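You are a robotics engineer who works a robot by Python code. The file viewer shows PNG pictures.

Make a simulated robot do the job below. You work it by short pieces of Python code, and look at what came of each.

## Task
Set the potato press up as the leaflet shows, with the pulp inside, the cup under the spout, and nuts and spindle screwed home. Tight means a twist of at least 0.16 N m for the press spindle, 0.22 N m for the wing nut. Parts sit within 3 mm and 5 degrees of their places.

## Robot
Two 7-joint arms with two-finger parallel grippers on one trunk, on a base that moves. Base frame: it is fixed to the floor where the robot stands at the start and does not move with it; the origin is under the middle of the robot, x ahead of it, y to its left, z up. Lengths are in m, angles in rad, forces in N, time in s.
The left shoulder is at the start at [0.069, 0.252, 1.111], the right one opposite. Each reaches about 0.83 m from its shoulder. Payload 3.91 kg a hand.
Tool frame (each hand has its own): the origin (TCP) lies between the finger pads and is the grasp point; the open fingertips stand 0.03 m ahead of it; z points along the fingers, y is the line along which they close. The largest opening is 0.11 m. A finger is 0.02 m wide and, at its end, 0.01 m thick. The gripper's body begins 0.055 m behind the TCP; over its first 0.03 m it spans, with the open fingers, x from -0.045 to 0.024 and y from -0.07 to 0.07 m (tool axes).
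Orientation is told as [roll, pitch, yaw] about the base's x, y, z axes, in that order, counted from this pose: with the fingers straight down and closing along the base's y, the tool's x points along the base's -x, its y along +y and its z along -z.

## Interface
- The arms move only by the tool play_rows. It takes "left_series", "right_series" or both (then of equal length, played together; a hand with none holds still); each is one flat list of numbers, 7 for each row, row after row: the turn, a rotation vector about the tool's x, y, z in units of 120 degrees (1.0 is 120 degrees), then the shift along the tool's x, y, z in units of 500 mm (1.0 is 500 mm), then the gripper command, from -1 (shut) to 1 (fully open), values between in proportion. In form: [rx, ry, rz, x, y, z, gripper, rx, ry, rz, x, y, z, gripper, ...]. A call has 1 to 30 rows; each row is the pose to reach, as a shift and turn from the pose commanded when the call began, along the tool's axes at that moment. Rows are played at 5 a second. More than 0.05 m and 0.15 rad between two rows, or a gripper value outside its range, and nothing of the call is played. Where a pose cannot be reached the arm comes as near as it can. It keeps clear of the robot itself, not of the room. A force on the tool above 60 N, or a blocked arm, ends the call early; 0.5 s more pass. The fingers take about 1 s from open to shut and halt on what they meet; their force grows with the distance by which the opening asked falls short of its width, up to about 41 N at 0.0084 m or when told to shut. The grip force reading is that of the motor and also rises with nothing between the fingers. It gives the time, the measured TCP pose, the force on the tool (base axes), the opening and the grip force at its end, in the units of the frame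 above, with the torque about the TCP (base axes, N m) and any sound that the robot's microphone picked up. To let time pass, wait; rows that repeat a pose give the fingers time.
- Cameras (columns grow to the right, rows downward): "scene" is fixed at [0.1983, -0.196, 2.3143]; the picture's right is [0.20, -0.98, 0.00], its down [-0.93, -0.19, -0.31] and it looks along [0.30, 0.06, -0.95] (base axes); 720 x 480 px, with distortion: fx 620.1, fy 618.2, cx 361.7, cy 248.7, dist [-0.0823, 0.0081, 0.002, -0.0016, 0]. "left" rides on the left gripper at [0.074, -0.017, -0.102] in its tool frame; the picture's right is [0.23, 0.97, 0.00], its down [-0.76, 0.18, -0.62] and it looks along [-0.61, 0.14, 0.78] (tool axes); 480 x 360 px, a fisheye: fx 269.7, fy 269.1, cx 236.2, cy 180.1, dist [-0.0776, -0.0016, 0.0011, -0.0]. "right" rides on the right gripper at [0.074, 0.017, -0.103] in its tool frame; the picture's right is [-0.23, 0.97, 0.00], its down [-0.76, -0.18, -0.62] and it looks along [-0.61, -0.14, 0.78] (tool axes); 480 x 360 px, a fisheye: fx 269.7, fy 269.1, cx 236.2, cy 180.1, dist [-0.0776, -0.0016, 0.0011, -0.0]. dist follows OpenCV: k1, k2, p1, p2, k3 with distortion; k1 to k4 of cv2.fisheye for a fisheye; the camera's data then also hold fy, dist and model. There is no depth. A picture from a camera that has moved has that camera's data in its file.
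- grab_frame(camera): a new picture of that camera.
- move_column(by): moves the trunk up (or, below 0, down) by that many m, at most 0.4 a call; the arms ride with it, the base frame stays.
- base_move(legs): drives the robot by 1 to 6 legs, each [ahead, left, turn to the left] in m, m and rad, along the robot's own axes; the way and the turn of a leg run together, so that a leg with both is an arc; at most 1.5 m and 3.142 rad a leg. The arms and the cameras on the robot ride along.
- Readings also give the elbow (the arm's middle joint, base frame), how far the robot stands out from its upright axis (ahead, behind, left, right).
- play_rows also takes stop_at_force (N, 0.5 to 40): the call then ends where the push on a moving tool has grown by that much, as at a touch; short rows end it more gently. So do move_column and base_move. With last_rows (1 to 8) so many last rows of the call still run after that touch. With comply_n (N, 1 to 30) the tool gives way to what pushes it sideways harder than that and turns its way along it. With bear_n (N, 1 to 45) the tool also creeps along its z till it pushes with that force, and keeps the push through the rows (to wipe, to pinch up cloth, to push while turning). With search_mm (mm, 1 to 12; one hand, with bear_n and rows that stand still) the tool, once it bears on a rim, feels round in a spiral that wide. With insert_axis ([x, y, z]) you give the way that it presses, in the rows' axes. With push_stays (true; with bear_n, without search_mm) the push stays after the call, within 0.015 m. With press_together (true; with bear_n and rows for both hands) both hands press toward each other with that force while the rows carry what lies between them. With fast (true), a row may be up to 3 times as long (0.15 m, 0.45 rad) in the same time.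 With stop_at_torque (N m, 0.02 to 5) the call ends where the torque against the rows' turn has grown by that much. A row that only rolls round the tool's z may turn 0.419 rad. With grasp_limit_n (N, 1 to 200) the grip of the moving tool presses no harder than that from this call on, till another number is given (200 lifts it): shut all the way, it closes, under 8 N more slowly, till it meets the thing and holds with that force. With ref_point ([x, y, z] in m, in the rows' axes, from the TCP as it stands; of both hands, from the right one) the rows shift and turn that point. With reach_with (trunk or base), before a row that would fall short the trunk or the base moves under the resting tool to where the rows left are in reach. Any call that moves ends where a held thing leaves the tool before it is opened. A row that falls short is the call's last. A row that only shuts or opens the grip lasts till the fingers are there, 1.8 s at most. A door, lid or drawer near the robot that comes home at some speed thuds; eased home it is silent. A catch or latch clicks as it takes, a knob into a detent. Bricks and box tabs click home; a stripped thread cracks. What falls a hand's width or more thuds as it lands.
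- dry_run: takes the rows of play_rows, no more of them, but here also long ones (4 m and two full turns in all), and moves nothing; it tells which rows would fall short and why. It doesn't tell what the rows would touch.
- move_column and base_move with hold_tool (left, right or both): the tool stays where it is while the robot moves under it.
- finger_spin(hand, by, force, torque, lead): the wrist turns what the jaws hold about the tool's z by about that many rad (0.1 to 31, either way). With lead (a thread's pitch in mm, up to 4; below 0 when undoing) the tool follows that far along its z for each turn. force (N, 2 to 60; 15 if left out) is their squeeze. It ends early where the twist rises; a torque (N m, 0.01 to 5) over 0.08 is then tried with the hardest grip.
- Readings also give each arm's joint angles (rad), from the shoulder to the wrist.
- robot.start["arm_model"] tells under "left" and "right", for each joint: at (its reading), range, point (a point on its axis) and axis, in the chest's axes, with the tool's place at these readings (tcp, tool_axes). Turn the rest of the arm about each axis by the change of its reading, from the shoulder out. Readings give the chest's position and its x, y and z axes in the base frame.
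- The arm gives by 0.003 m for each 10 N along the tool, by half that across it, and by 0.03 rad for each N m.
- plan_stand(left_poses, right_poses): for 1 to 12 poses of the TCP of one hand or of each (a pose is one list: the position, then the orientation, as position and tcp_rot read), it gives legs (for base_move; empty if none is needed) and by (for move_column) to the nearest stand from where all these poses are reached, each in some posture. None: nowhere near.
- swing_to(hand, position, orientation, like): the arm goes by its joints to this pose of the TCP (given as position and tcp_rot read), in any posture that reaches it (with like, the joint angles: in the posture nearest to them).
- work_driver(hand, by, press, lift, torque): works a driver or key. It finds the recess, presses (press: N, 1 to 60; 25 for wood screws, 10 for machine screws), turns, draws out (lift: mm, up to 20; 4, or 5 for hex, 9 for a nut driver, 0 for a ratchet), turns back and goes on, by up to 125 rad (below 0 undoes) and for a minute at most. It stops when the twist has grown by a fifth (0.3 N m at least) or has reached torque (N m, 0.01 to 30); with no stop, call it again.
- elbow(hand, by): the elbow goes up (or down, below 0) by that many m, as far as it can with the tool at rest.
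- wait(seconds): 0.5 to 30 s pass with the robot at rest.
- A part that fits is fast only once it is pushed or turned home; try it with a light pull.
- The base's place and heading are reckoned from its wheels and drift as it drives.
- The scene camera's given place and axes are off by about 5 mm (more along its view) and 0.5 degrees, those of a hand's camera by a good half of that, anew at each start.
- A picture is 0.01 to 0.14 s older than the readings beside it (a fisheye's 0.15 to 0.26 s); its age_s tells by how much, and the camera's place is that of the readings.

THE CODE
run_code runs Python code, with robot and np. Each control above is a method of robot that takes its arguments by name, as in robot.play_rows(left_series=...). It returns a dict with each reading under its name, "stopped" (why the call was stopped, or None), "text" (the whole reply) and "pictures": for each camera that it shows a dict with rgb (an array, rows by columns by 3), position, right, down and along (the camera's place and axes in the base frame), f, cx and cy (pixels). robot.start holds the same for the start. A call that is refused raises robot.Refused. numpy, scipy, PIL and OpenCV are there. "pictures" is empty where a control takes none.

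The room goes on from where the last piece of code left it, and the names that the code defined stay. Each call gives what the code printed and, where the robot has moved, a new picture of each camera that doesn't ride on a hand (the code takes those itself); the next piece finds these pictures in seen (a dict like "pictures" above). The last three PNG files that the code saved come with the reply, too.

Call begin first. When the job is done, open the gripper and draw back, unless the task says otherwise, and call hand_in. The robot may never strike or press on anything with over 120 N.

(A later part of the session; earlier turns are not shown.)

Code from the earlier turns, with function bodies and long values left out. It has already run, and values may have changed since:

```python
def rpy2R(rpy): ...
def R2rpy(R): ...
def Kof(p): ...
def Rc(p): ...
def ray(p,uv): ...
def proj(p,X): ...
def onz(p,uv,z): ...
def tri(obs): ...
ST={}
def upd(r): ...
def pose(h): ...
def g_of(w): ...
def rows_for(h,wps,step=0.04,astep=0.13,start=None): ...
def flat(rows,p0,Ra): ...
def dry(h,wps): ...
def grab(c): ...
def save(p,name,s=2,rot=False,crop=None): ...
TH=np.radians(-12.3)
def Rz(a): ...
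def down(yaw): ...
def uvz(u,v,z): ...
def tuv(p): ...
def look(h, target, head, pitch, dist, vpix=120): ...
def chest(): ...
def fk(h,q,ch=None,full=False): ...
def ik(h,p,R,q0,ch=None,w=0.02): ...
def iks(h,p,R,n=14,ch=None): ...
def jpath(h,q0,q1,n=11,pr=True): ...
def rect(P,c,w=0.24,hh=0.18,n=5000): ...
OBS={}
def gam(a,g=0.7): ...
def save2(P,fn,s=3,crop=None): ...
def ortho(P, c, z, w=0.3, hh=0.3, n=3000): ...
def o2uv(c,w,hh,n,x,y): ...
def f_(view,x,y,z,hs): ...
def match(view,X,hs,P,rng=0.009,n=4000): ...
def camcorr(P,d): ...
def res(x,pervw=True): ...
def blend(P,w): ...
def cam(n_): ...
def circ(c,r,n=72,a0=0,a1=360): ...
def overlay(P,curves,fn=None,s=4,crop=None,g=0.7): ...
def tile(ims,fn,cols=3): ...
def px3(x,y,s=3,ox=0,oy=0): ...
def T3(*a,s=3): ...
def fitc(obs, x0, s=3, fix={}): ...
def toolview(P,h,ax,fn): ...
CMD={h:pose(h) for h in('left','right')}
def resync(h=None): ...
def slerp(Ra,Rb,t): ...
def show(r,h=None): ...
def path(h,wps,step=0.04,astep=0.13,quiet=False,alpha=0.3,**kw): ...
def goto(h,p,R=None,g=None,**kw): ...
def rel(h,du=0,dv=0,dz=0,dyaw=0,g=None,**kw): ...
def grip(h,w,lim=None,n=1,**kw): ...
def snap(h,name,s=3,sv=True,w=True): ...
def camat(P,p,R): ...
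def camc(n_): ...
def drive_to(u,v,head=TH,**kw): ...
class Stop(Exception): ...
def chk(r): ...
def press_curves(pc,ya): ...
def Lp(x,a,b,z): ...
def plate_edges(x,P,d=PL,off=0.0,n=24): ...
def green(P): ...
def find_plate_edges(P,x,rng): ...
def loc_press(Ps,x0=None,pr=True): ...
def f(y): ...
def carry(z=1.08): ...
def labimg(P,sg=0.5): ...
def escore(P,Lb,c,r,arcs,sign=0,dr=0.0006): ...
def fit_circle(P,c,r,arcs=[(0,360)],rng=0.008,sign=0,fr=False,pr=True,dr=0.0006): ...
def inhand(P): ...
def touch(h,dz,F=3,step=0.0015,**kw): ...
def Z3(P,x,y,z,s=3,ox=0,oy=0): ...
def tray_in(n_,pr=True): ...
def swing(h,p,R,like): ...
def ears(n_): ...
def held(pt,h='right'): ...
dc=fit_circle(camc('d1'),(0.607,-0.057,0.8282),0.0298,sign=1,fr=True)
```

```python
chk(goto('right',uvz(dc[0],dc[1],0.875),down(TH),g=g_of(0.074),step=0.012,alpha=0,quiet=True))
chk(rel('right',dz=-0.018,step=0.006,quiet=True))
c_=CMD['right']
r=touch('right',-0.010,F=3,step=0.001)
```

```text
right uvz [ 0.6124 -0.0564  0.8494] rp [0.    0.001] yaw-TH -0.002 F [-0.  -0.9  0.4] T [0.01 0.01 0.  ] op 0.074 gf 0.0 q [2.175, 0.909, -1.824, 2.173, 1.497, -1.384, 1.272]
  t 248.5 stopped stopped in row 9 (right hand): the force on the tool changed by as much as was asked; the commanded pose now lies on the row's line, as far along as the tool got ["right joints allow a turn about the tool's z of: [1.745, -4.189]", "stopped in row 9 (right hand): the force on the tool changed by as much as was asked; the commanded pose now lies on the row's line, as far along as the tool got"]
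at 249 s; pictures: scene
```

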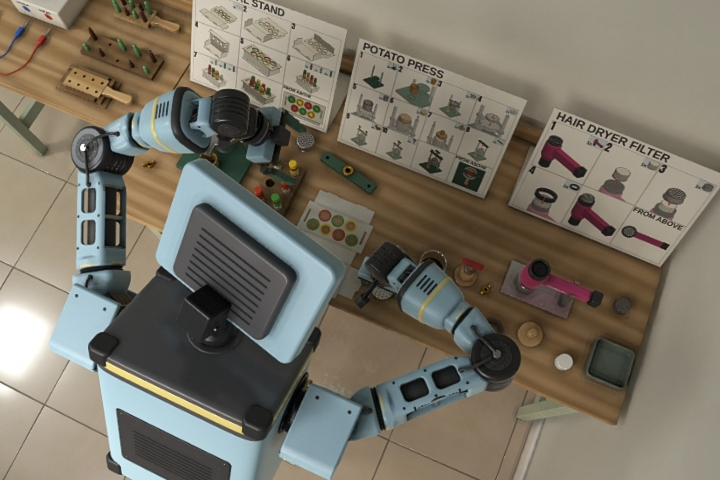

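```python
rel('right',dz=0.001,quiet=True)
grip('right',0,lim=200,n=2)
snap('right','d2',sv=False)
di=fit_circle(inhand('d2'),(0,0,-0.0225),0.0298,[(-60,60),(120,240)],rng=0.002,sign=1,fr=True)
chk(rel('right',dz=0.01,step=0.002));snap('right','d3',sv=False)
di=fit_circle(inhand('d3'),(0,0,-0.0225),0.0298,[(-60,60),(120,240)],rng=0.002,sign=1,fr=True)
overlay(inhand('d3'),[circ(di,0.0298),circ(di,0.0045,16)],'a.png',s=7);print(ST['right_contact_force'])
```

```text
right uvz [ 0.6121 -0.0574  0.8515] rp [0.    0.001] yaw-TH -0.002 F [-0.2  0.1 -0.8] T [-0.02  0.01  0.04] op 0.0581 gf 40.7 q [2.176, 0.913, -1.822, 2.173, 1.499, -1.388, 1.269]
  t 250.0 stopped None ["right joints allow a turn about the tool's z of: [1.745, -4.189]"]
circle [-0.0008  0.0006 -0.0225] r 0.0294 score 3.78
right uvz [ 0.6125 -0.055   0.8606] rp [0.    0.001] yaw-TH -0.002 F [-0.1  0.3  0.1] T [-0.    0.02 -0.01] op 0.0581 gf 40.4 q [2.192, 0.911, -1.806, 2.176, 1.522, -1.405, 1.269]
  t 251.8 stopped None ["right joints allow a turn about the tool's z of: [1.745, -4.189]"]
circle [-0.0008  0.0005 -0.0225] r 0.0295 score 3.92
[0.6, 0.0, -0.8]
at 252 s; pictures: scene, a.png
```

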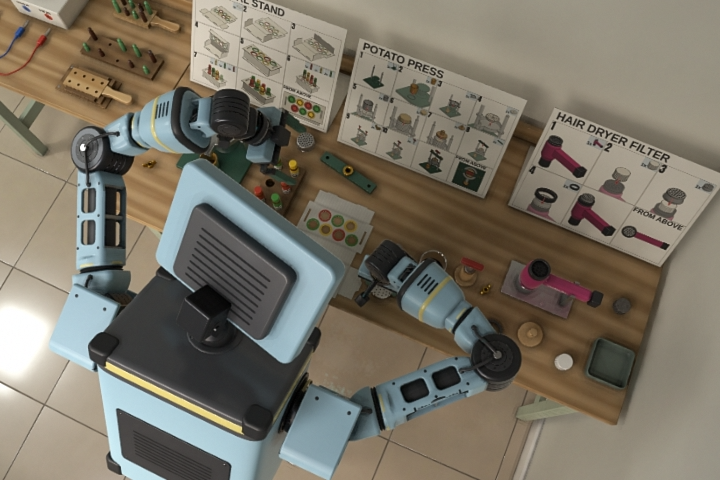

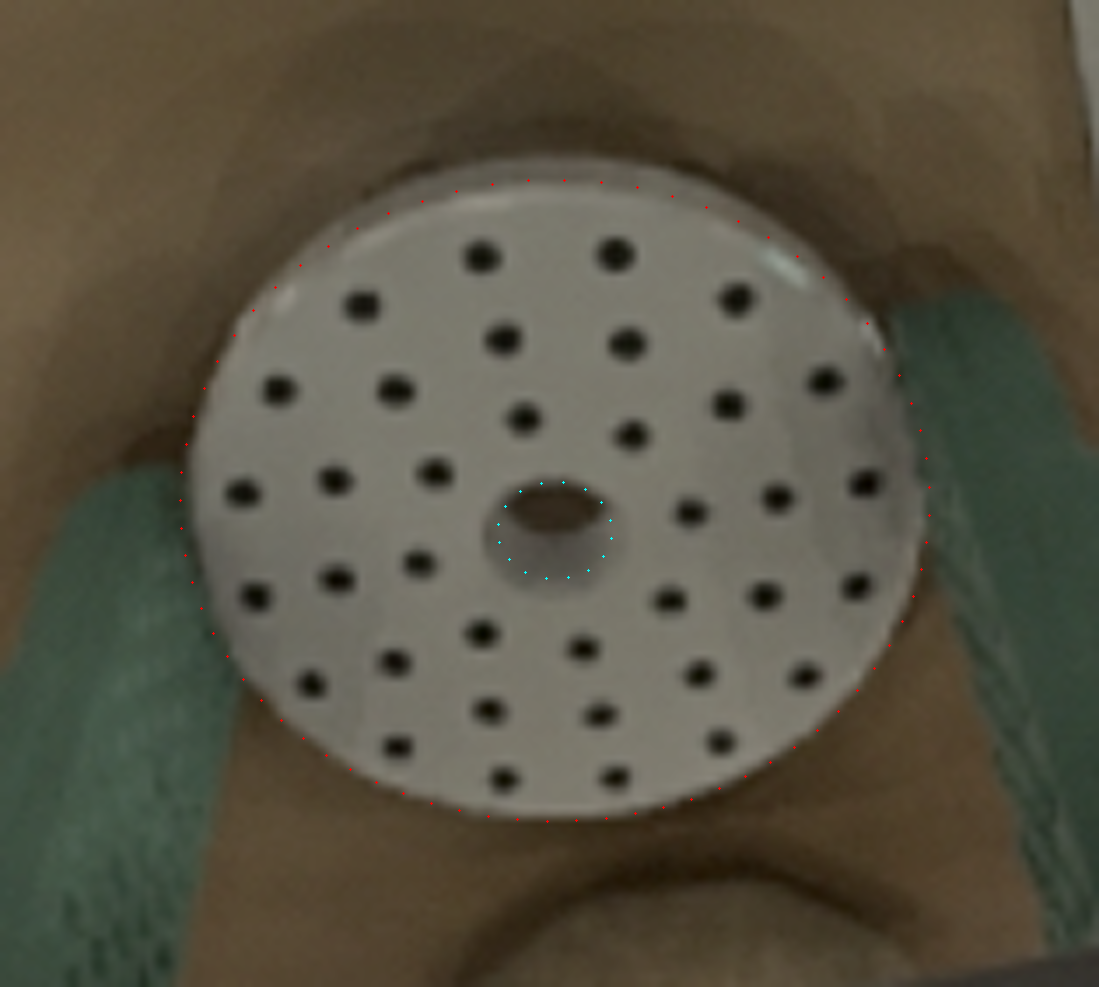

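```python
chk(rel('right',dz=0.05,step=0.012,quiet=True))
chk(goto('right',carry(1.0),down(TH+0.5),step=0.025,quiet=True))
chk(drive_to(0.20,0.59))
TC=np.array([0.805,0.4925])
chk(path('right',[(uvz(0.66,0.45,1.085),down(TH+0.98)),(uvz(TC[0],TC[1],1.085),down(TH+0.98))],step=0.025))
snap('right','d4')
ARC=[(-70,70),(110,160),(200,250)]
t1=fit_circle(camc('d4'),(TC[0],TC[1],0.9085),0.0503,[(110,160),(200,250),(-70,20)],rng=0.012)
overlay(camc('d4'),[circ(t1,0.0503)],'a.png',s=7);
```

```text
left uvz [0.7409 0.6528 1.1263] rp [ 0.13  -0.508] yaw-TH -1.374 F [-0.9 -0.2  0.4] T [ 0.04 -0.02 -0.01] op 0.1099 gf 0.1 q [2.353, 0.539, -1.326, 1.641, 1.803, -1.401, -0.173]
right uvz [0.604  0.4018 1.002 ] rp [-0.002  0.   ] yaw-TH 0.500 F [-0.4  0.3 -0.3] T [0.   0.   0.02] op 0.0581 gf 40.7 q [2.384, 0.845, -1.574, 2.187, 1.848, -1.632, 0.855]
  t 259.1 stopped None []
base [0.2039 0.5908 0.    ] 0.004675497995302563 [0.61, 0.304, 0.471, 0.544] [0.3772, 0.5219, 1.1051]
right uvz [0.8041 0.4944 1.0838] rp [ 0.002 -0.001] yaw-TH 0.977 F [-0.   0.5 -0.2] T [0.01 0.02 0.02] op 0.0581 gf 40.8 q [2.395, 0.246, -1.525, 1.077, 1.778, -1.812, -0.108]
  t 262.0 stopped None ["right joints allow a turn about the tool's z of: [3.142, -2.793]"]
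circle [0.8101 0.4908 0.9085] r 0.0503 score 3.34
at 262 s; pictures: scene, d4.png, a.png
```

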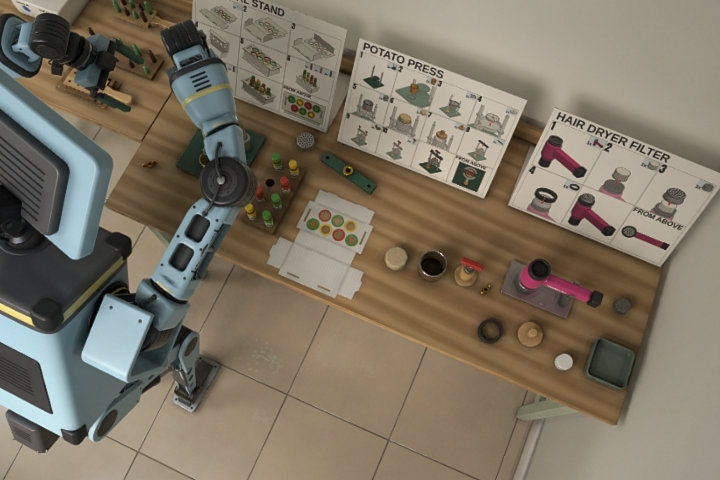

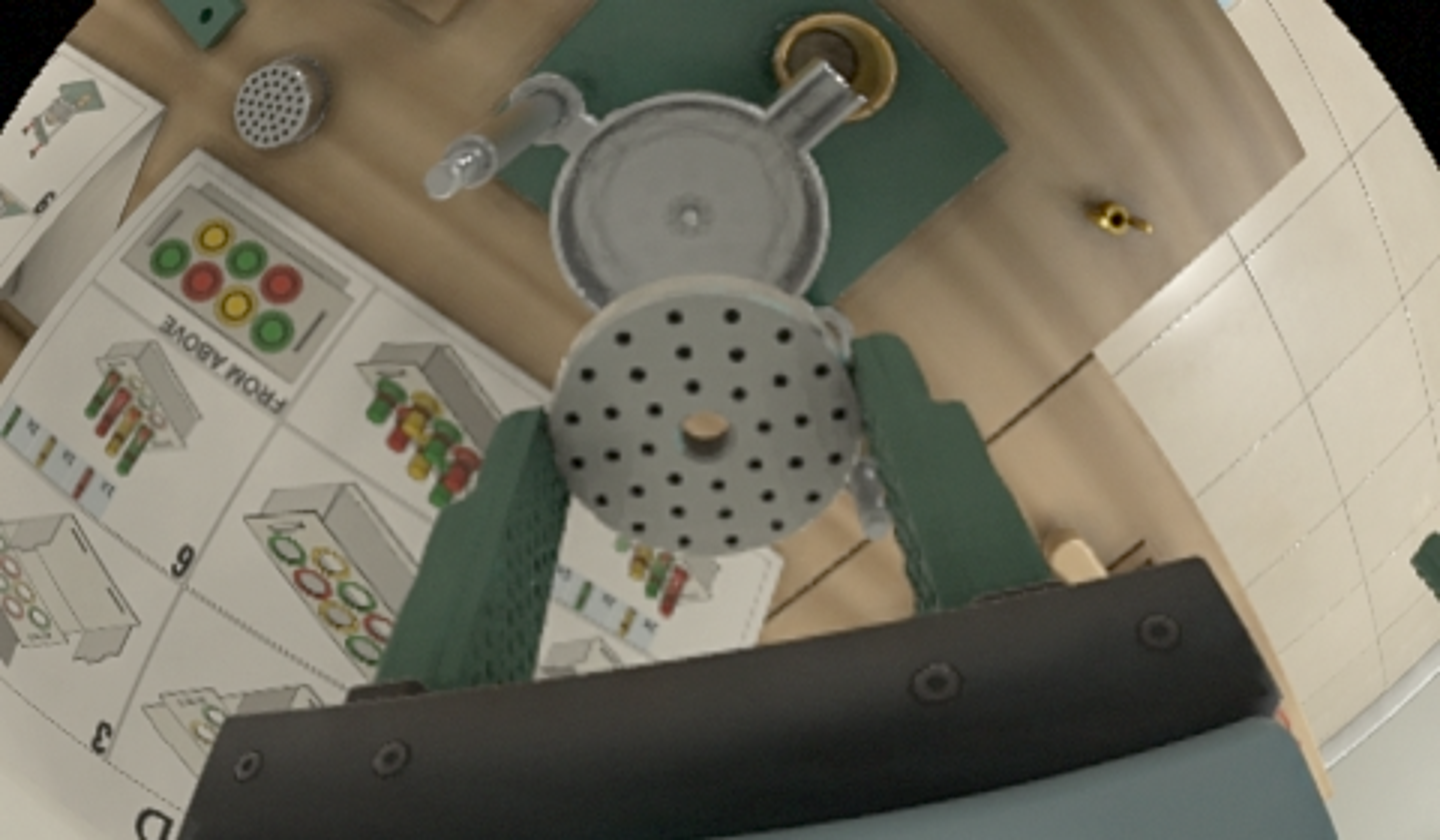

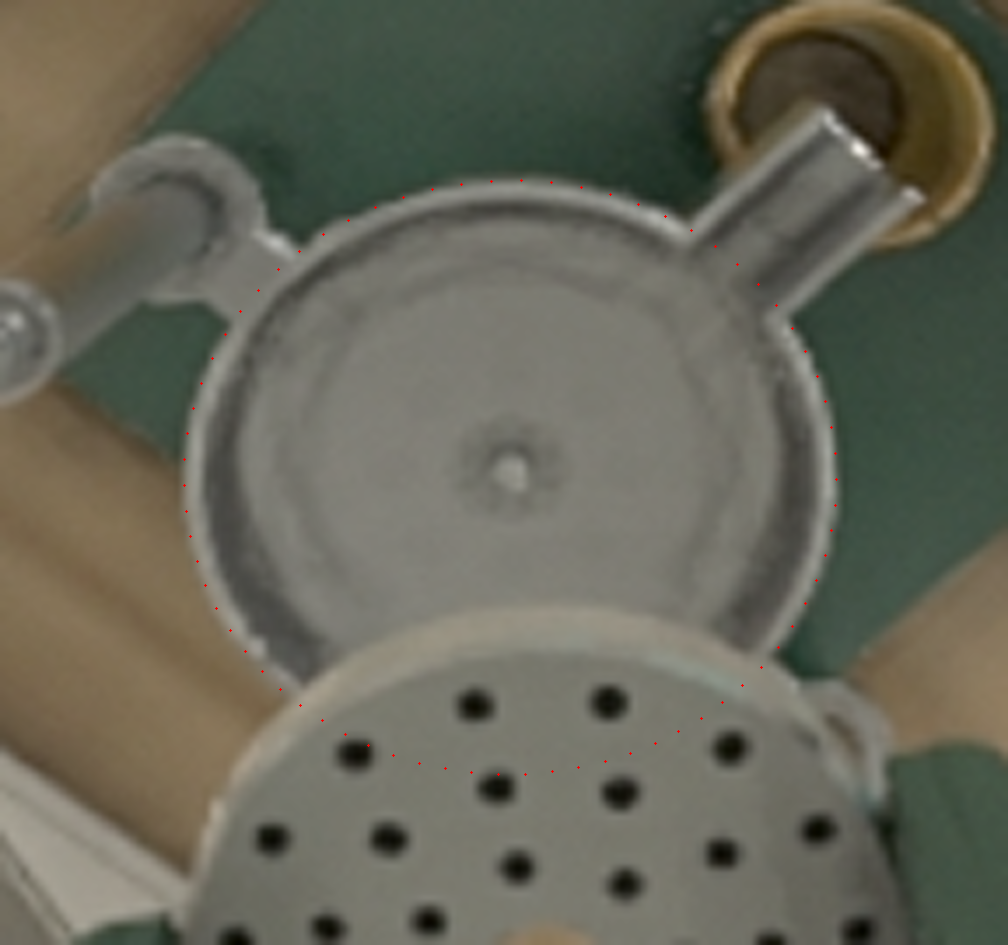

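```python
def aim(target,off,z,yaw):
    # TCP position that puts the in-hand offset (u,v at tool yaw TH) on the target
    o=tuv(Rz(yaw)@uvz(off[0],off[1],0));return uvz(target[0]-o[0],target[1]-o[1],z)
YP=0.98
chk(goto('right',aim(t1,di,1.06,YP),down(TH+YP),alpha=0,quiet=True))
chk(goto('right',aim(t1,di,0.99,YP),down(TH+YP),step=0.012,alpha=0,quiet=True))
chk(goto('right',aim(t1,di,0.941,YP),down(TH+YP),step=0.005,alpha=0,stop_at_force=4))
snap('right','d5',sv=False)
t2=fit_circle(camc('d5'),t1,0.0503,[(110,160),(200,250),(-70,-55),(15,70)],rng=0.002,fr=True)
print('disc',held(di))
overlay(camc('d5'),[circ(t2,0.0503),circ((t2[0],t2[1],0.8975),0.003,12),circ(held(di),0.0295)],'a.png',s=6);
```

```text
right uvz [0.8114 0.4919 0.9392] rp [0.002 0.   ] yaw-TH 0.983 F [-0.7  0.2  0.2] T [0.   0.03 0.01] op 0.0581 gf 41.2 q [2.155, 0.311, -1.588, 1.22, 1.632, -1.595, -0.07]
  t 267.2 stopped None ["right joints allow a turn about the tool's z of: [2.967, -2.793]"]
circle [0.8098 0.4919 0.9085] r 0.0506 score 3.32
disc [0.8101 0.4908 0.9185]
at 268 s; pictures: scene, a.png
```

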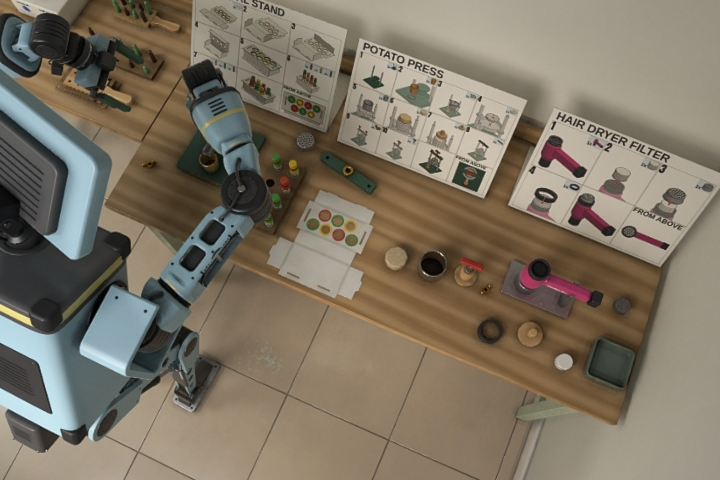

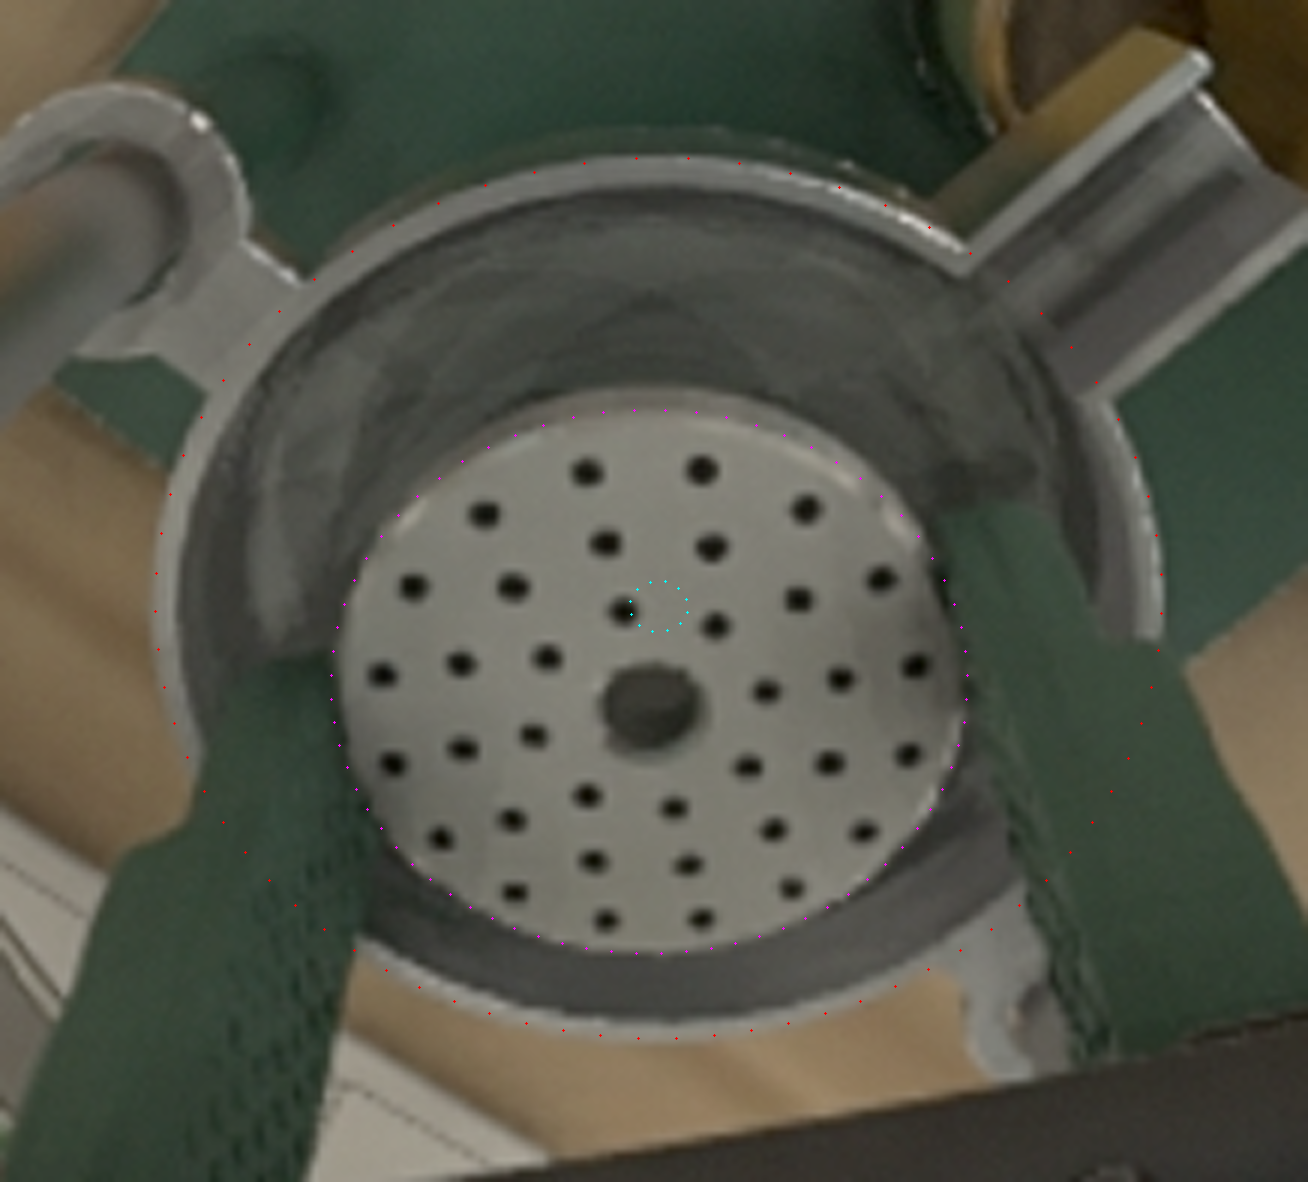

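```python
rel('right',du=-0.0003,dv=0.0007,quiet=True)
r=touch('right',-0.020,F=4,step=0.0012)
snap('right','d6',sv=False);save2(OBS['d6'],'a.png',6,(130,40,340,230))
```

```text
right uvz [0.8099 0.4917 0.9258] rp [0.002 0.   ] yaw-TH 0.983 F [ 0.2 -0.2  0.6] T [-0.03 -0.02  0.02] op 0.0581 gf 41.5 q [2.133, 0.311, -1.59, 1.225, 1.614, -1.578, -0.066]
  t 271.9 stopped stopped in row 16 (right hand): the force on the tool changed by as much as was asked; the commanded pose now lies on the row's line, as far along as the tool got ["right joints allow a turn about the tool's z of: [2.967, -2.793]", "stopped in row 16 (right hand): the force on the tool changed by as much as was asked; the commanded pose now lies on the row's line, as far along as the tool got"]
at 272 s; pictures: scene, a.png
```

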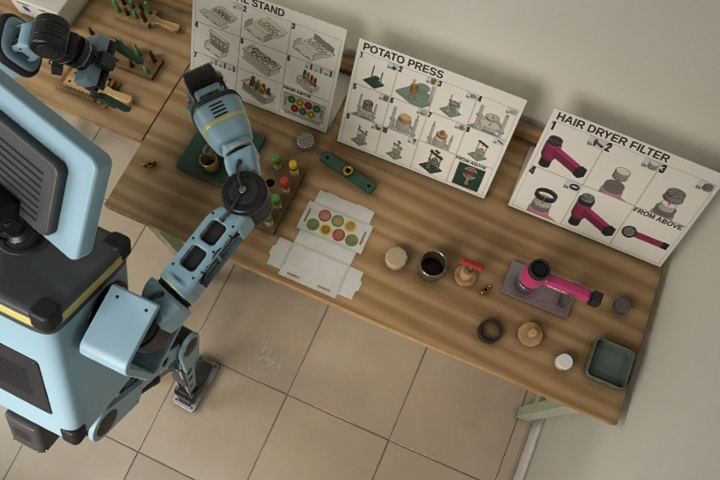

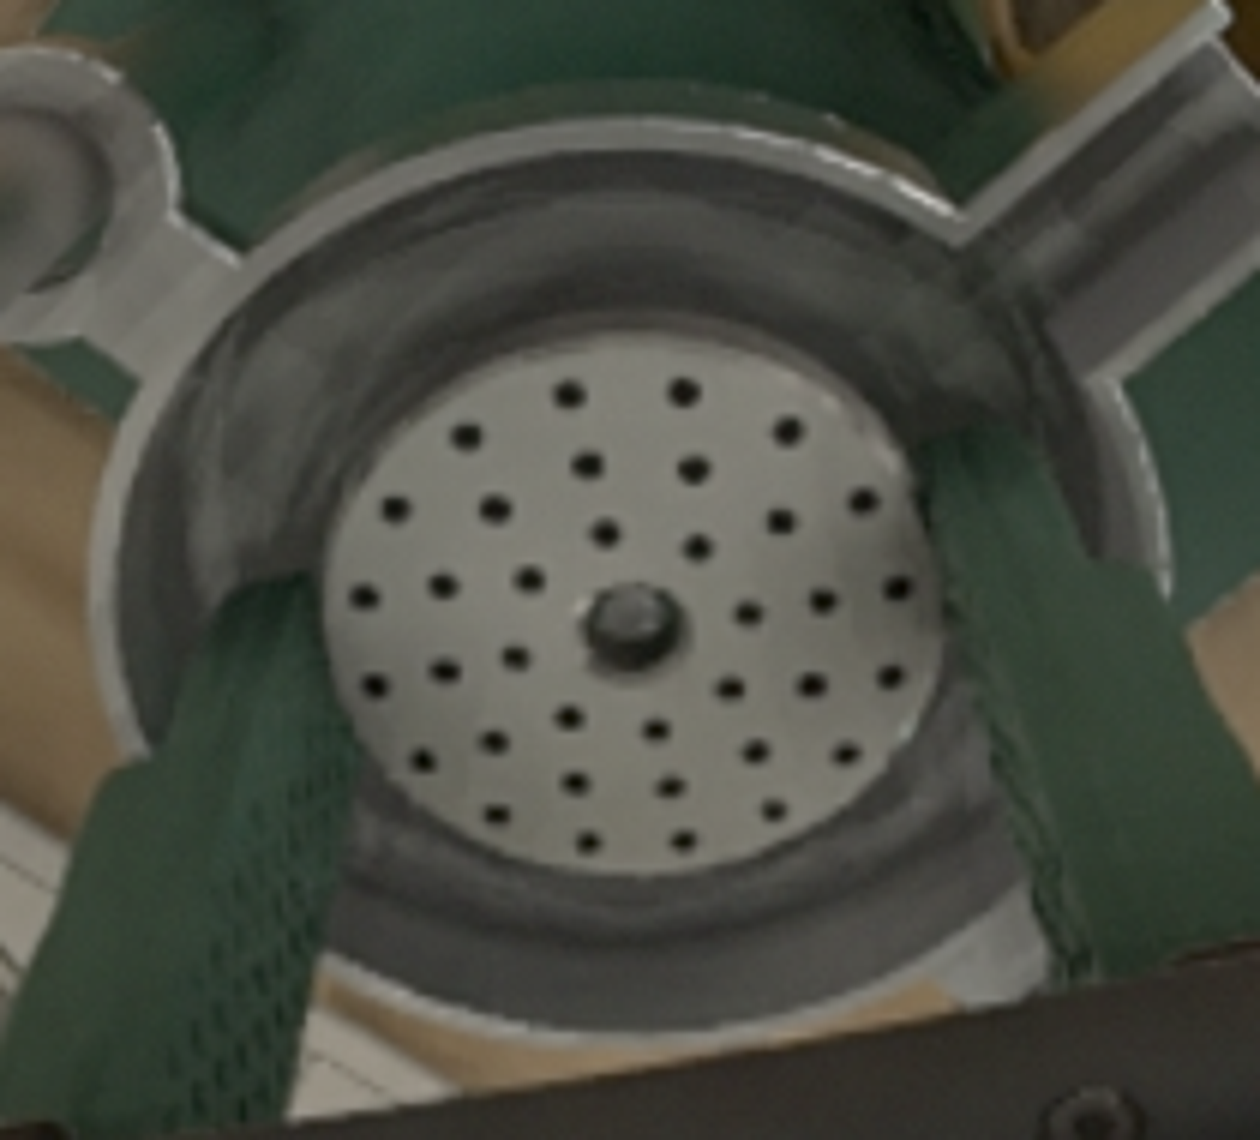

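```python
grip('right',0.066)
chk(rel('right',dz=0.025,step=0.005,stop_at_force=5,quiet=True))
snap('right','d7',sv=False)
t3=fit_circle(camc('d7'),t2,0.0503,[(110,160),(200,250),(-70,-55),(15,70)],rng=0.002,fr=True)
d3=fit_circle(camc('d7'),(t3[0],t3[1],0.9030),0.0295,[(-20,120),(160,280)],rng=0.002,fr=True,sign=1)
overlay(camc('d7'),[circ(t3,0.0503),circ(d3,0.0295)],'a.png',s=6);
chk(rel('right',dz=0.13,step=0.02,quiet=True))
chk(goto('right',carry(1.08),down(TH+0.5),g=1.0,quiet=True))
chk(drive_to(0.19,0.13))
chk(goto('right',uvz(0.69,-0.146,0.98),down(TH+0.0),step=0.03))
snap('right','b1')
```

```text
right uvz [0.8099 0.4917 0.9257] rp [0.002 0.   ] yaw-TH 0.983 F [0.2 0.1 1.2] T [-0.02 -0.01 -0.01] op 0.0661 gf 0.2 q [2.133, 0.311, -1.59, 1.225, 1.614, -1.578, -0.066]
  t 272.9 stopped None ["right joints allow a turn about the tool's z of: [2.967, -2.793]"]
circle [0.8086 0.4913 0.9085] r 0.0502 score 3.21
circle [0.8084 0.4917 0.903 ] r 0.0295 score 3.95
left uvz [0.7253 0.1861 1.127 ] rp [ 0.129 -0.504] yaw-TH -1.373 F [ 0.1  0.4 -0.2] T [ 0.01 -0.01 -0.02] op 0.1099 gf 0.0 q [2.33, 0.545, -1.339, 1.651, 1.794, -1.384, -0.175]
right uvz [ 0.5884 -0.061   1.0784] rp [-0.006  0.002] yaw-TH 0.506 F [-0.   0.5  0.5] T [-0.02 -0.01 -0.02] op 0.1102 gf 0.1 q [2.45, 0.801, -1.457, 2.087, 1.983, -1.768, 0.843]
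  t 283.2 stopped None []
base [0.1848 0.1244 0.    ] 0.010675497995302569 [0.609, 0.301, 0.471, 0.537] [0.2591, 0.0694, 1.1143]
right uvz [ 0.6886 -0.1454  0.9781] rp [-0.002 -0.002] yaw-TH 0.006 F [ 0.2 -1.2  0.5] T [-0.01 -0.01  0.  ] op 0.1102 gf 0.1 q [2.255, 0.916, -1.613, 1.841, 1.696, -1.637, 0.929]
  t 284.9 stopped None ["right joints allow a turn about the tool's z of: [2.094, -3.84]"]
at 285 s; pictures: scene, a.png, b1.png
```

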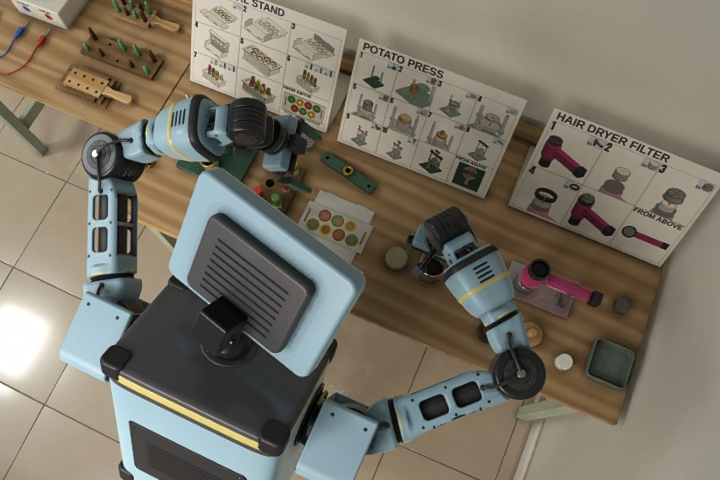

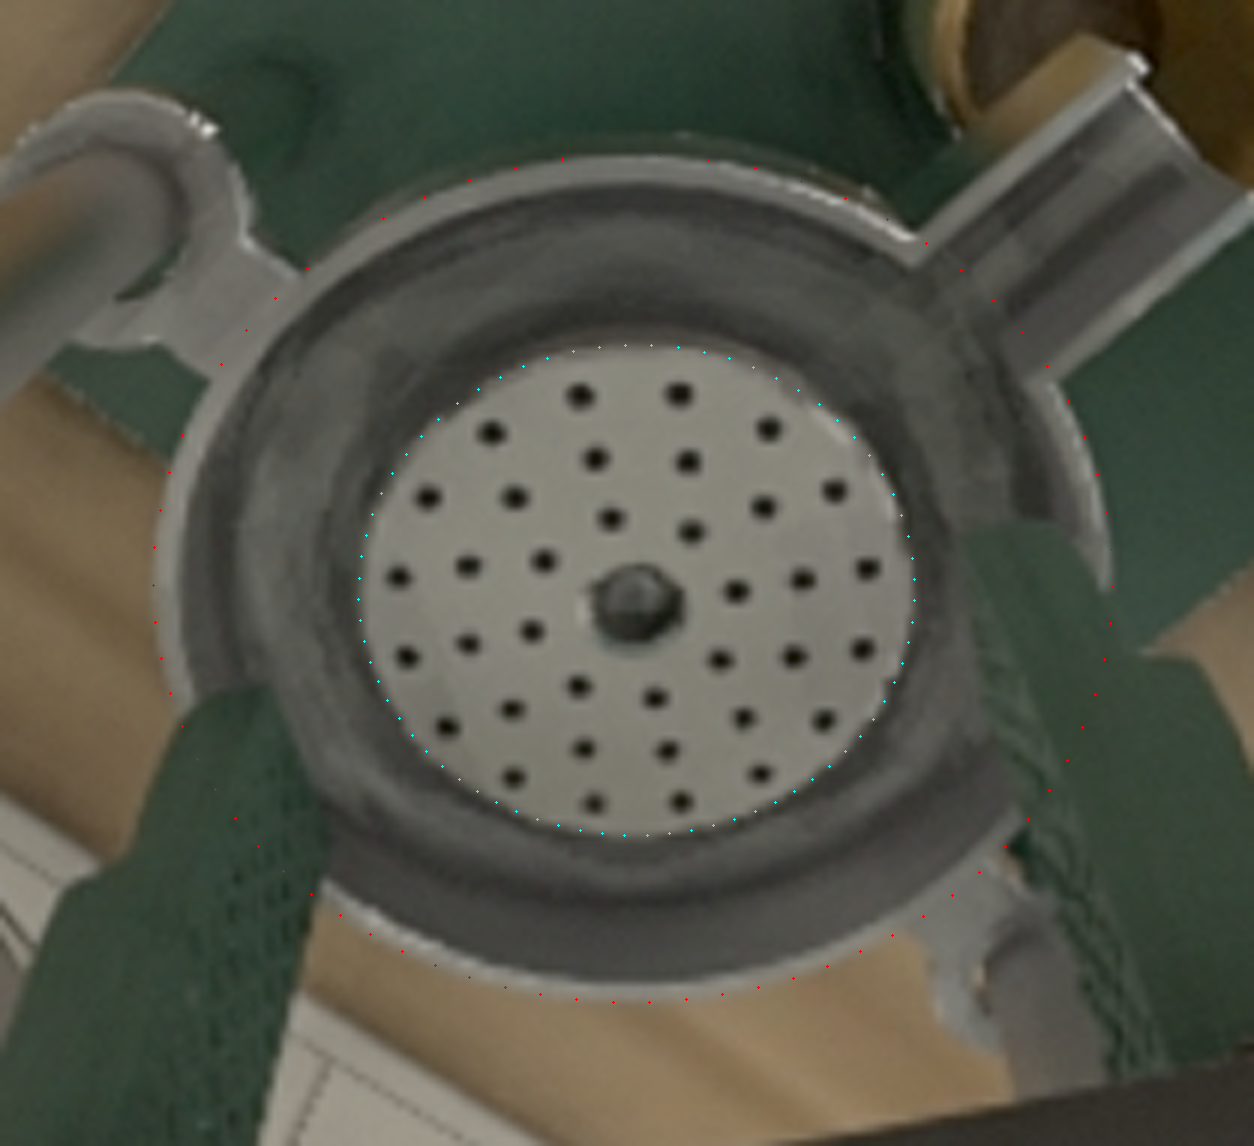

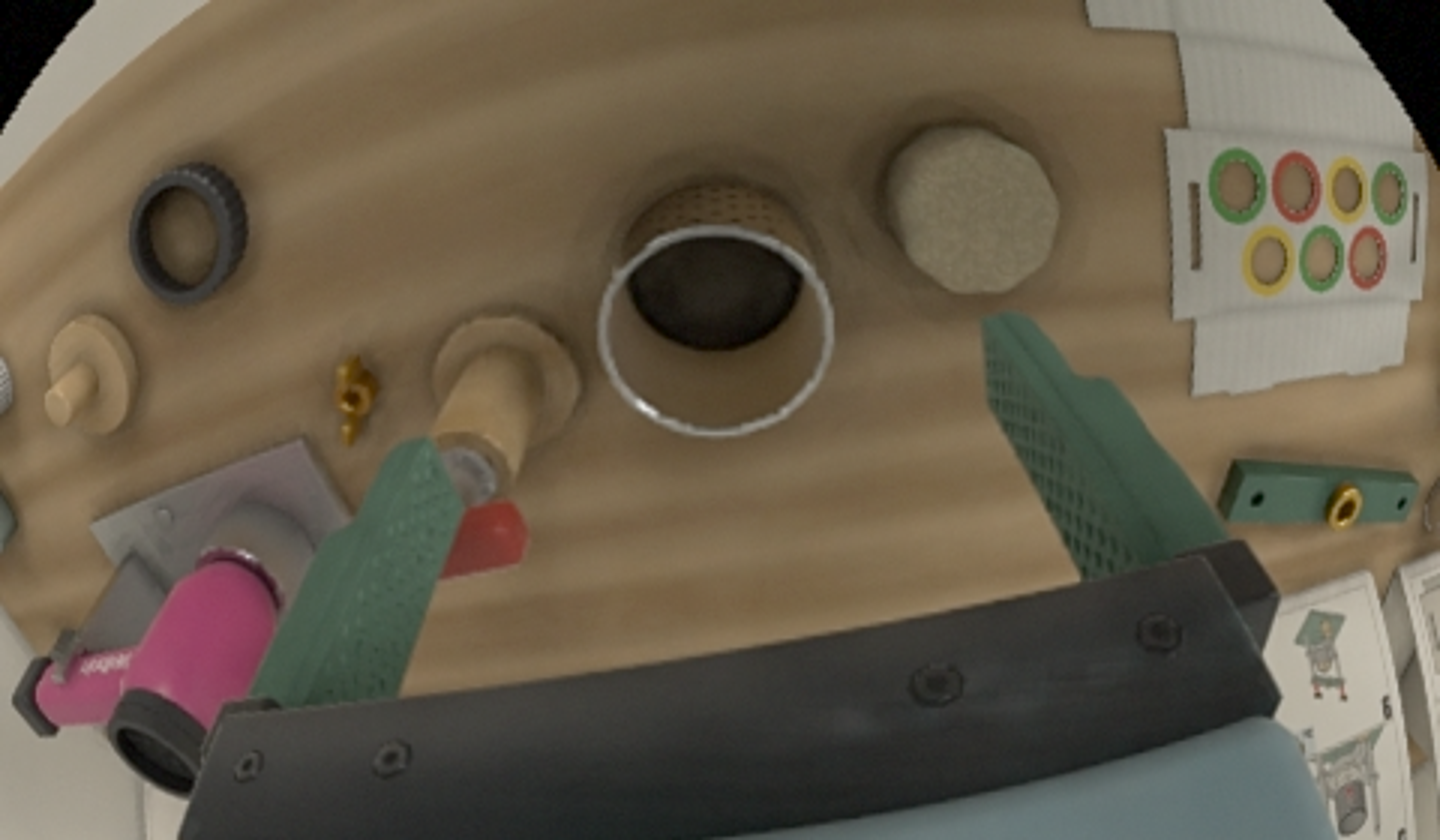

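```python
print('handle R end',T3(('parts2',757,548),('tray1',95,185),('tray3',120,678)))
print('handle L end',T3(('parts2',912,546),('tray1',256,118),('tray3',129,570)))
print('collar',T3(('parts2',823,487),('tray3',166,548)))
print('holder foot',fitc({'parts2':[(748,405),(868,405),(808,347)],'tray1':[(396,85),(335,20),(330,163)],'tray3':[(298,450),(270,490)]},[0.7,-0.225,0.826,0.028]))
print('plunger knob',T3(('parts2',318,308),('cup1',181,629),('cup2',104,725)))
print('plunger disc',fitc({'parts2':[(284,285),(405,285),(345,219),(345,350)],'cup1':[(153,560),(200,520),(268,600),(240,640)]},[0.64,-0.42,0.83,0.029]))
print('nutR',T3(('parts2',671,386),('parts1',242,476),('tray1',186,101),('cup1',557,640)))
Pc=camc('b1')
bo=fit_circle(Pc,(0.705,-0.146,0.8746),0.0335,fr=True,sign=1)
bi=fit_circle(Pc,bo,0.0305,fr=True,sign=-1,rng=0.001)
bb=fit_circle(Pc,(bo[0],bo[1],0.82),0.031,[(-50,50)],rng=0.001,sign=-1)
overlay(Pc,[circ(bo,0.0335),circ(bi,0.0305),circ((bo[0],bo[1],0.82),0.0335),circ((bo[0],bo[1],0.82),0.0305)],'a.png',s=8);
```

```text
handle R end (array([ 0.7276, -0.2566,  0.9228]), [[-0.3, 1.5], [-0.8, 0.5], [-0.4, -2.2]])
handle L end (array([ 0.7278, -0.2004,  0.9193]), [[0.9, -1.3], [-0.8, 0.7], [0.5, 0.9]])
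collar (array([ 0.7277, -0.2293,  0.8851]), [[-0.0, 0.1], [-0.0, -0.1]])
holder foot (array([ 0.728 , -0.2283,  0.8222,  0.0281]), np.float64(0.0015))
plunger knob (array([ 0.6501, -0.4285,  0.8548]), [[-0.7, -0.4], [0.5, -1.3], [0.4, 1.8]])
plunger disc (array([ 0.6512, -0.428 ,  0.8286,  0.0315]), np.float64(0.0024))
nutR (array([ 0.7123, -0.2886,  0.828 ]), [[-0.5, -0.6], [0.2, -0.1], [-0.6, 0.3], [1.0, 0.3]])
circle [ 0.7059 -0.1464  0.8746] r 0.0336 score 3.51
circle [ 0.706  -0.1464  0.8746] r 0.0307 score 3.88
circle [ 0.7056 -0.1465  0.82  ] r 0.031 score 3.10
at 285 s; pictures: a.png
```

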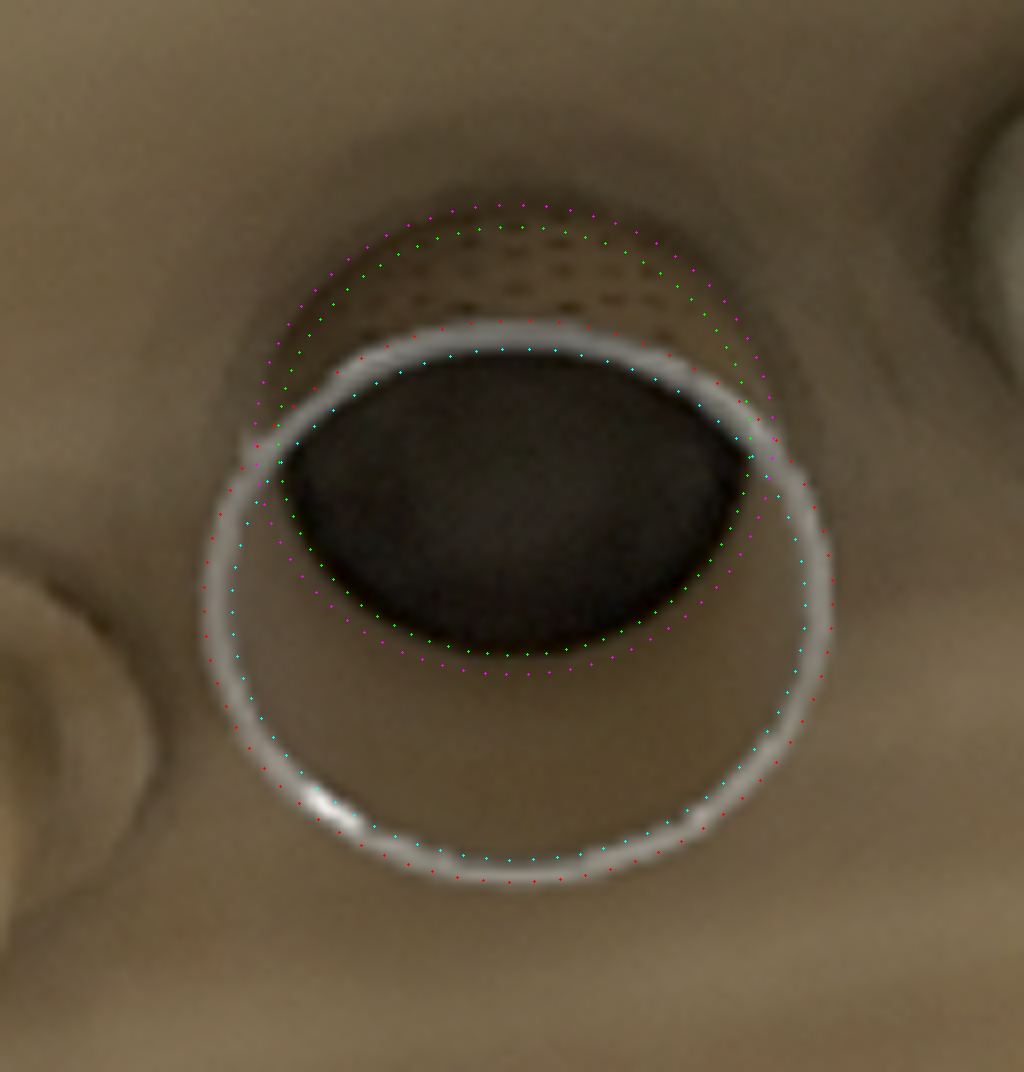

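```python
YB=-0.6
chk(goto('right',uvz(bo[0],bo[1],0.98),down(TH+YB),g=g_of(0.085),alpha=0,quiet=True))
chk(goto('right',uvz(bo[0],bo[1],0.92),down(TH+YB),step=0.015,alpha=0,quiet=True))
snap('right','b2',sv=False)
bo2=fit_circle(camc('b2'),bo,0.0336,fr=True,sign=1,rng=0.002)
chk(goto('right',uvz(bo2[0],bo2[1],0.879),down(TH+YB),step=0.005,alpha=0,stop_at_force=4))
grip('right',0,lim=35,n=2)
snap('right','b3',sv=False)
BA=[(-60,60),(120,240)]
bh=fit_circle(inhand('b3'),(0,0,-0.0045),0.0336,BA,rng=0.003,sign=1,fr=True)
chk(rel('right',dz=0.01,step=0.002));snap('right','b4',sv=False)
bh=fit_circle(inhand('b4'),(0,0,-0.0045),0.0336,BA,rng=0.003,sign=1,fr=True)
overlay(inhand('b4'),[circ(bh,0.0336),circ((bh[0],bh[1],-0.059),0.0336),circ((bh[0],bh[1],-0.059),0.0307)],'a.png',s=6);print(ST['right_contact_force'])
```

```text
circle [ 0.7049 -0.1454  0.8746] r 0.0336 score 3.47
right uvz [ 0.7049 -0.1441  0.8792] rp [ 0.    -0.001] yaw-TH -0.600 F [-0.7  0.  -0.2] T [ 0.03 -0.01 -0.03] op 0.0848 gf 0.2 q [2.122, 0.887, -1.721, 1.789, 1.567, -1.447, 1.51]
  t 290.8 stopped None ["right joints allow a turn about the tool's z of: [1.396, -4.363]"]
right uvz [ 0.7048 -0.1443  0.8795] rp [-0.002 -0.001] yaw-TH -0.600 F [0.4 0.1 0.9] T [0.01 0.   0.  ] op 0.0665 gf 32.3 q [2.124, 0.887, -1.721, 1.789, 1.567, -1.449, 1.51]
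  t 292.2 stopped None ["right joints allow a turn about the tool's z of: [1.396, -4.363]"]
circle [ 0.0002  0.0005 -0.0045] r 0.0334 score 3.69
right uvz [ 0.7053 -0.1441  0.8904] rp [ 0.    -0.001] yaw-TH -0.600 F [ 0.2  0.  -1.9] T [0.02 0.01 0.  ] op 0.0665 gf 32.5 q [2.138, 0.887, -1.709, 1.789, 1.581, -1.47, 1.508]
  t 293.9 stopped None ["right joints allow a turn about the tool's z of: [1.396, -4.363]"]
circle [ 0.0001  0.0005 -0.0045] r 0.0334 score 3.55
[-0.1, 0.4, -1.6]
at 294 s; pictures: scene, a.png
```

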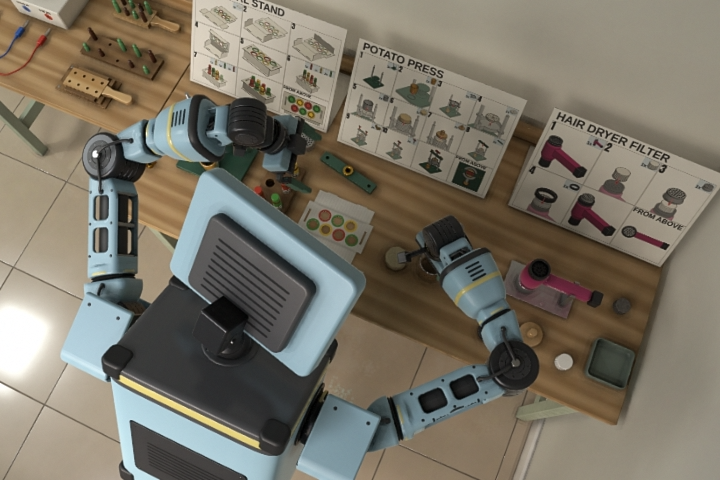

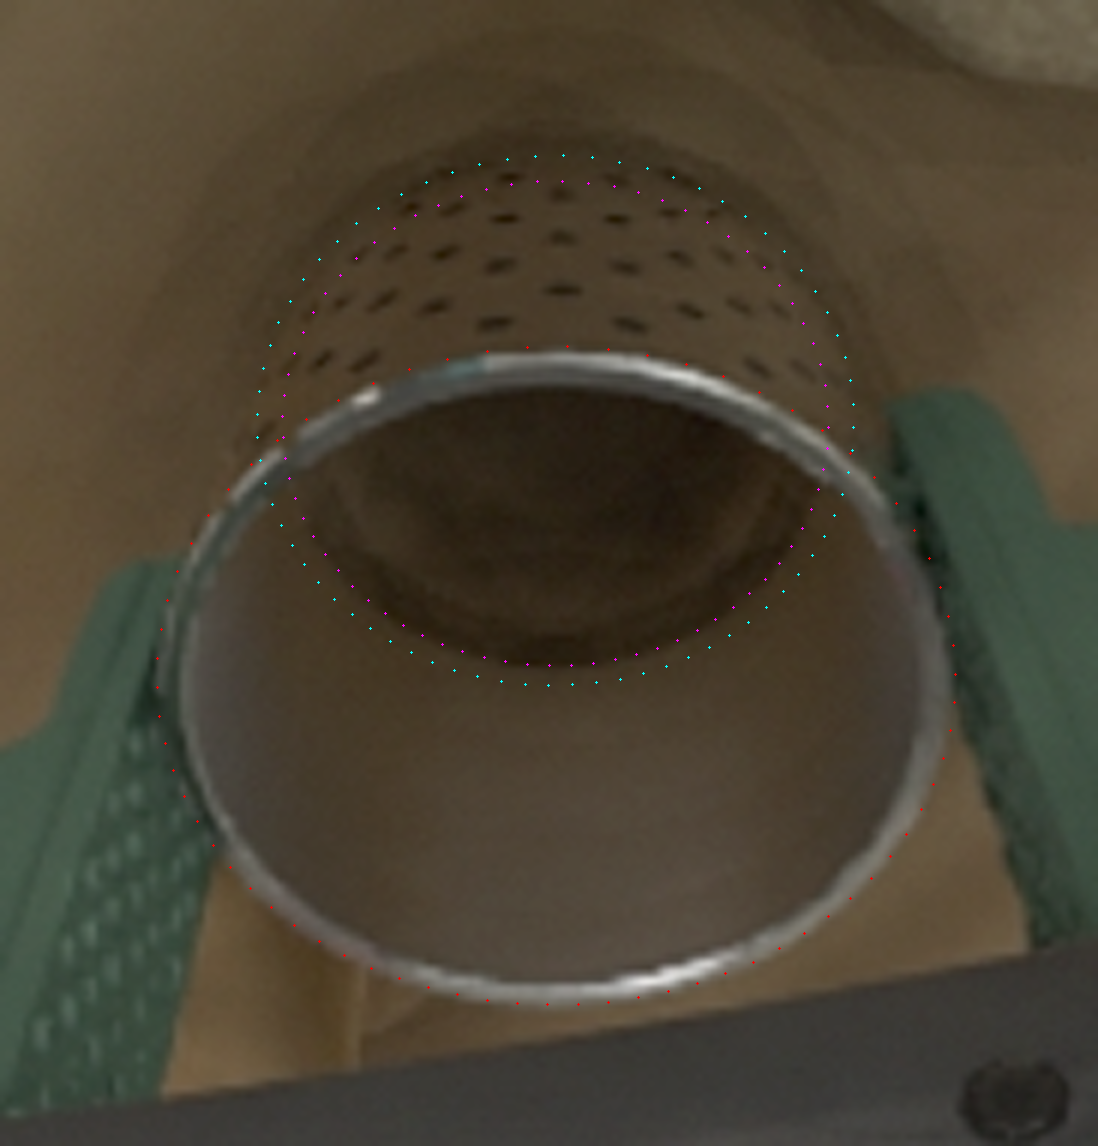

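```python
chk(rel('right',dz=0.04,step=0.01,quiet=True))
chk(rel('right',dz=0.08,dv=0.02,step=0.02,quiet=True))
chk(goto('right',carry(1.02),down(TH+0.5),step=0.025,quiet=True))
chk(drive_to(0.20,0.59))
TC=np.array([0.809,0.4915])
chk(path('right',[(uvz(0.66,0.45,1.105),down(TH+YP)),(uvz(TC[0],TC[1],1.105),down(TH+YP))],step=0.025))
snap('right','b5')
t1=fit_circle(camc('b5'),(TC[0],TC[1],0.9085),0.0503,[(110,160),(200,250),(290,320)],rng=0.012)
overlay(camc('b5'),[circ(t1,0.0503)],'a.png',s=7);
```

```text
left uvz [0.743  0.6594 1.1266] rp [ 0.129 -0.506] yaw-TH -1.372 F [-0.1  0.9  0.5] T [-0.01 -0.    0.01] op 0.1099 gf 0.1 q [2.323, 0.548, -1.351, 1.656, 1.794, -1.372, -0.176]
right uvz [0.6046 0.4079 1.0197] rp [0.005 0.003] yaw-TH 0.497 F [-0.3  0.4 -1. ] T [-0.02 -0.02  0.03] op 0.0665 gf 32.4 q [2.3, 0.85, -1.485, 2.18, 1.841, -1.691, 0.864]
  t 304.4 stopped None []
base [0.2048 0.6004 0.    ] 0.009675497995302568 [0.61, 0.3, 0.472, 0.548] [0.3791, 0.5276, 1.1187]
right uvz [0.8108 0.4921 1.1037] rp [-0.003  0.001] yaw-TH 0.976 F [-0.1  0.3 -0.4] T [-0.02 -0.04 -0.03] op 0.0665 gf 33.0 q [2.403, 0.253, -1.532, 1.047, 1.782, -1.826, -0.141]
  t 307.3 stopped None ["right joints allow a turn about the tool's z of: [3.142, -2.793]"]
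circle [0.8071 0.4942 0.9085] r 0.0503 score 3.76
at 308 s; pictures: scene, b5.png, a.png
```

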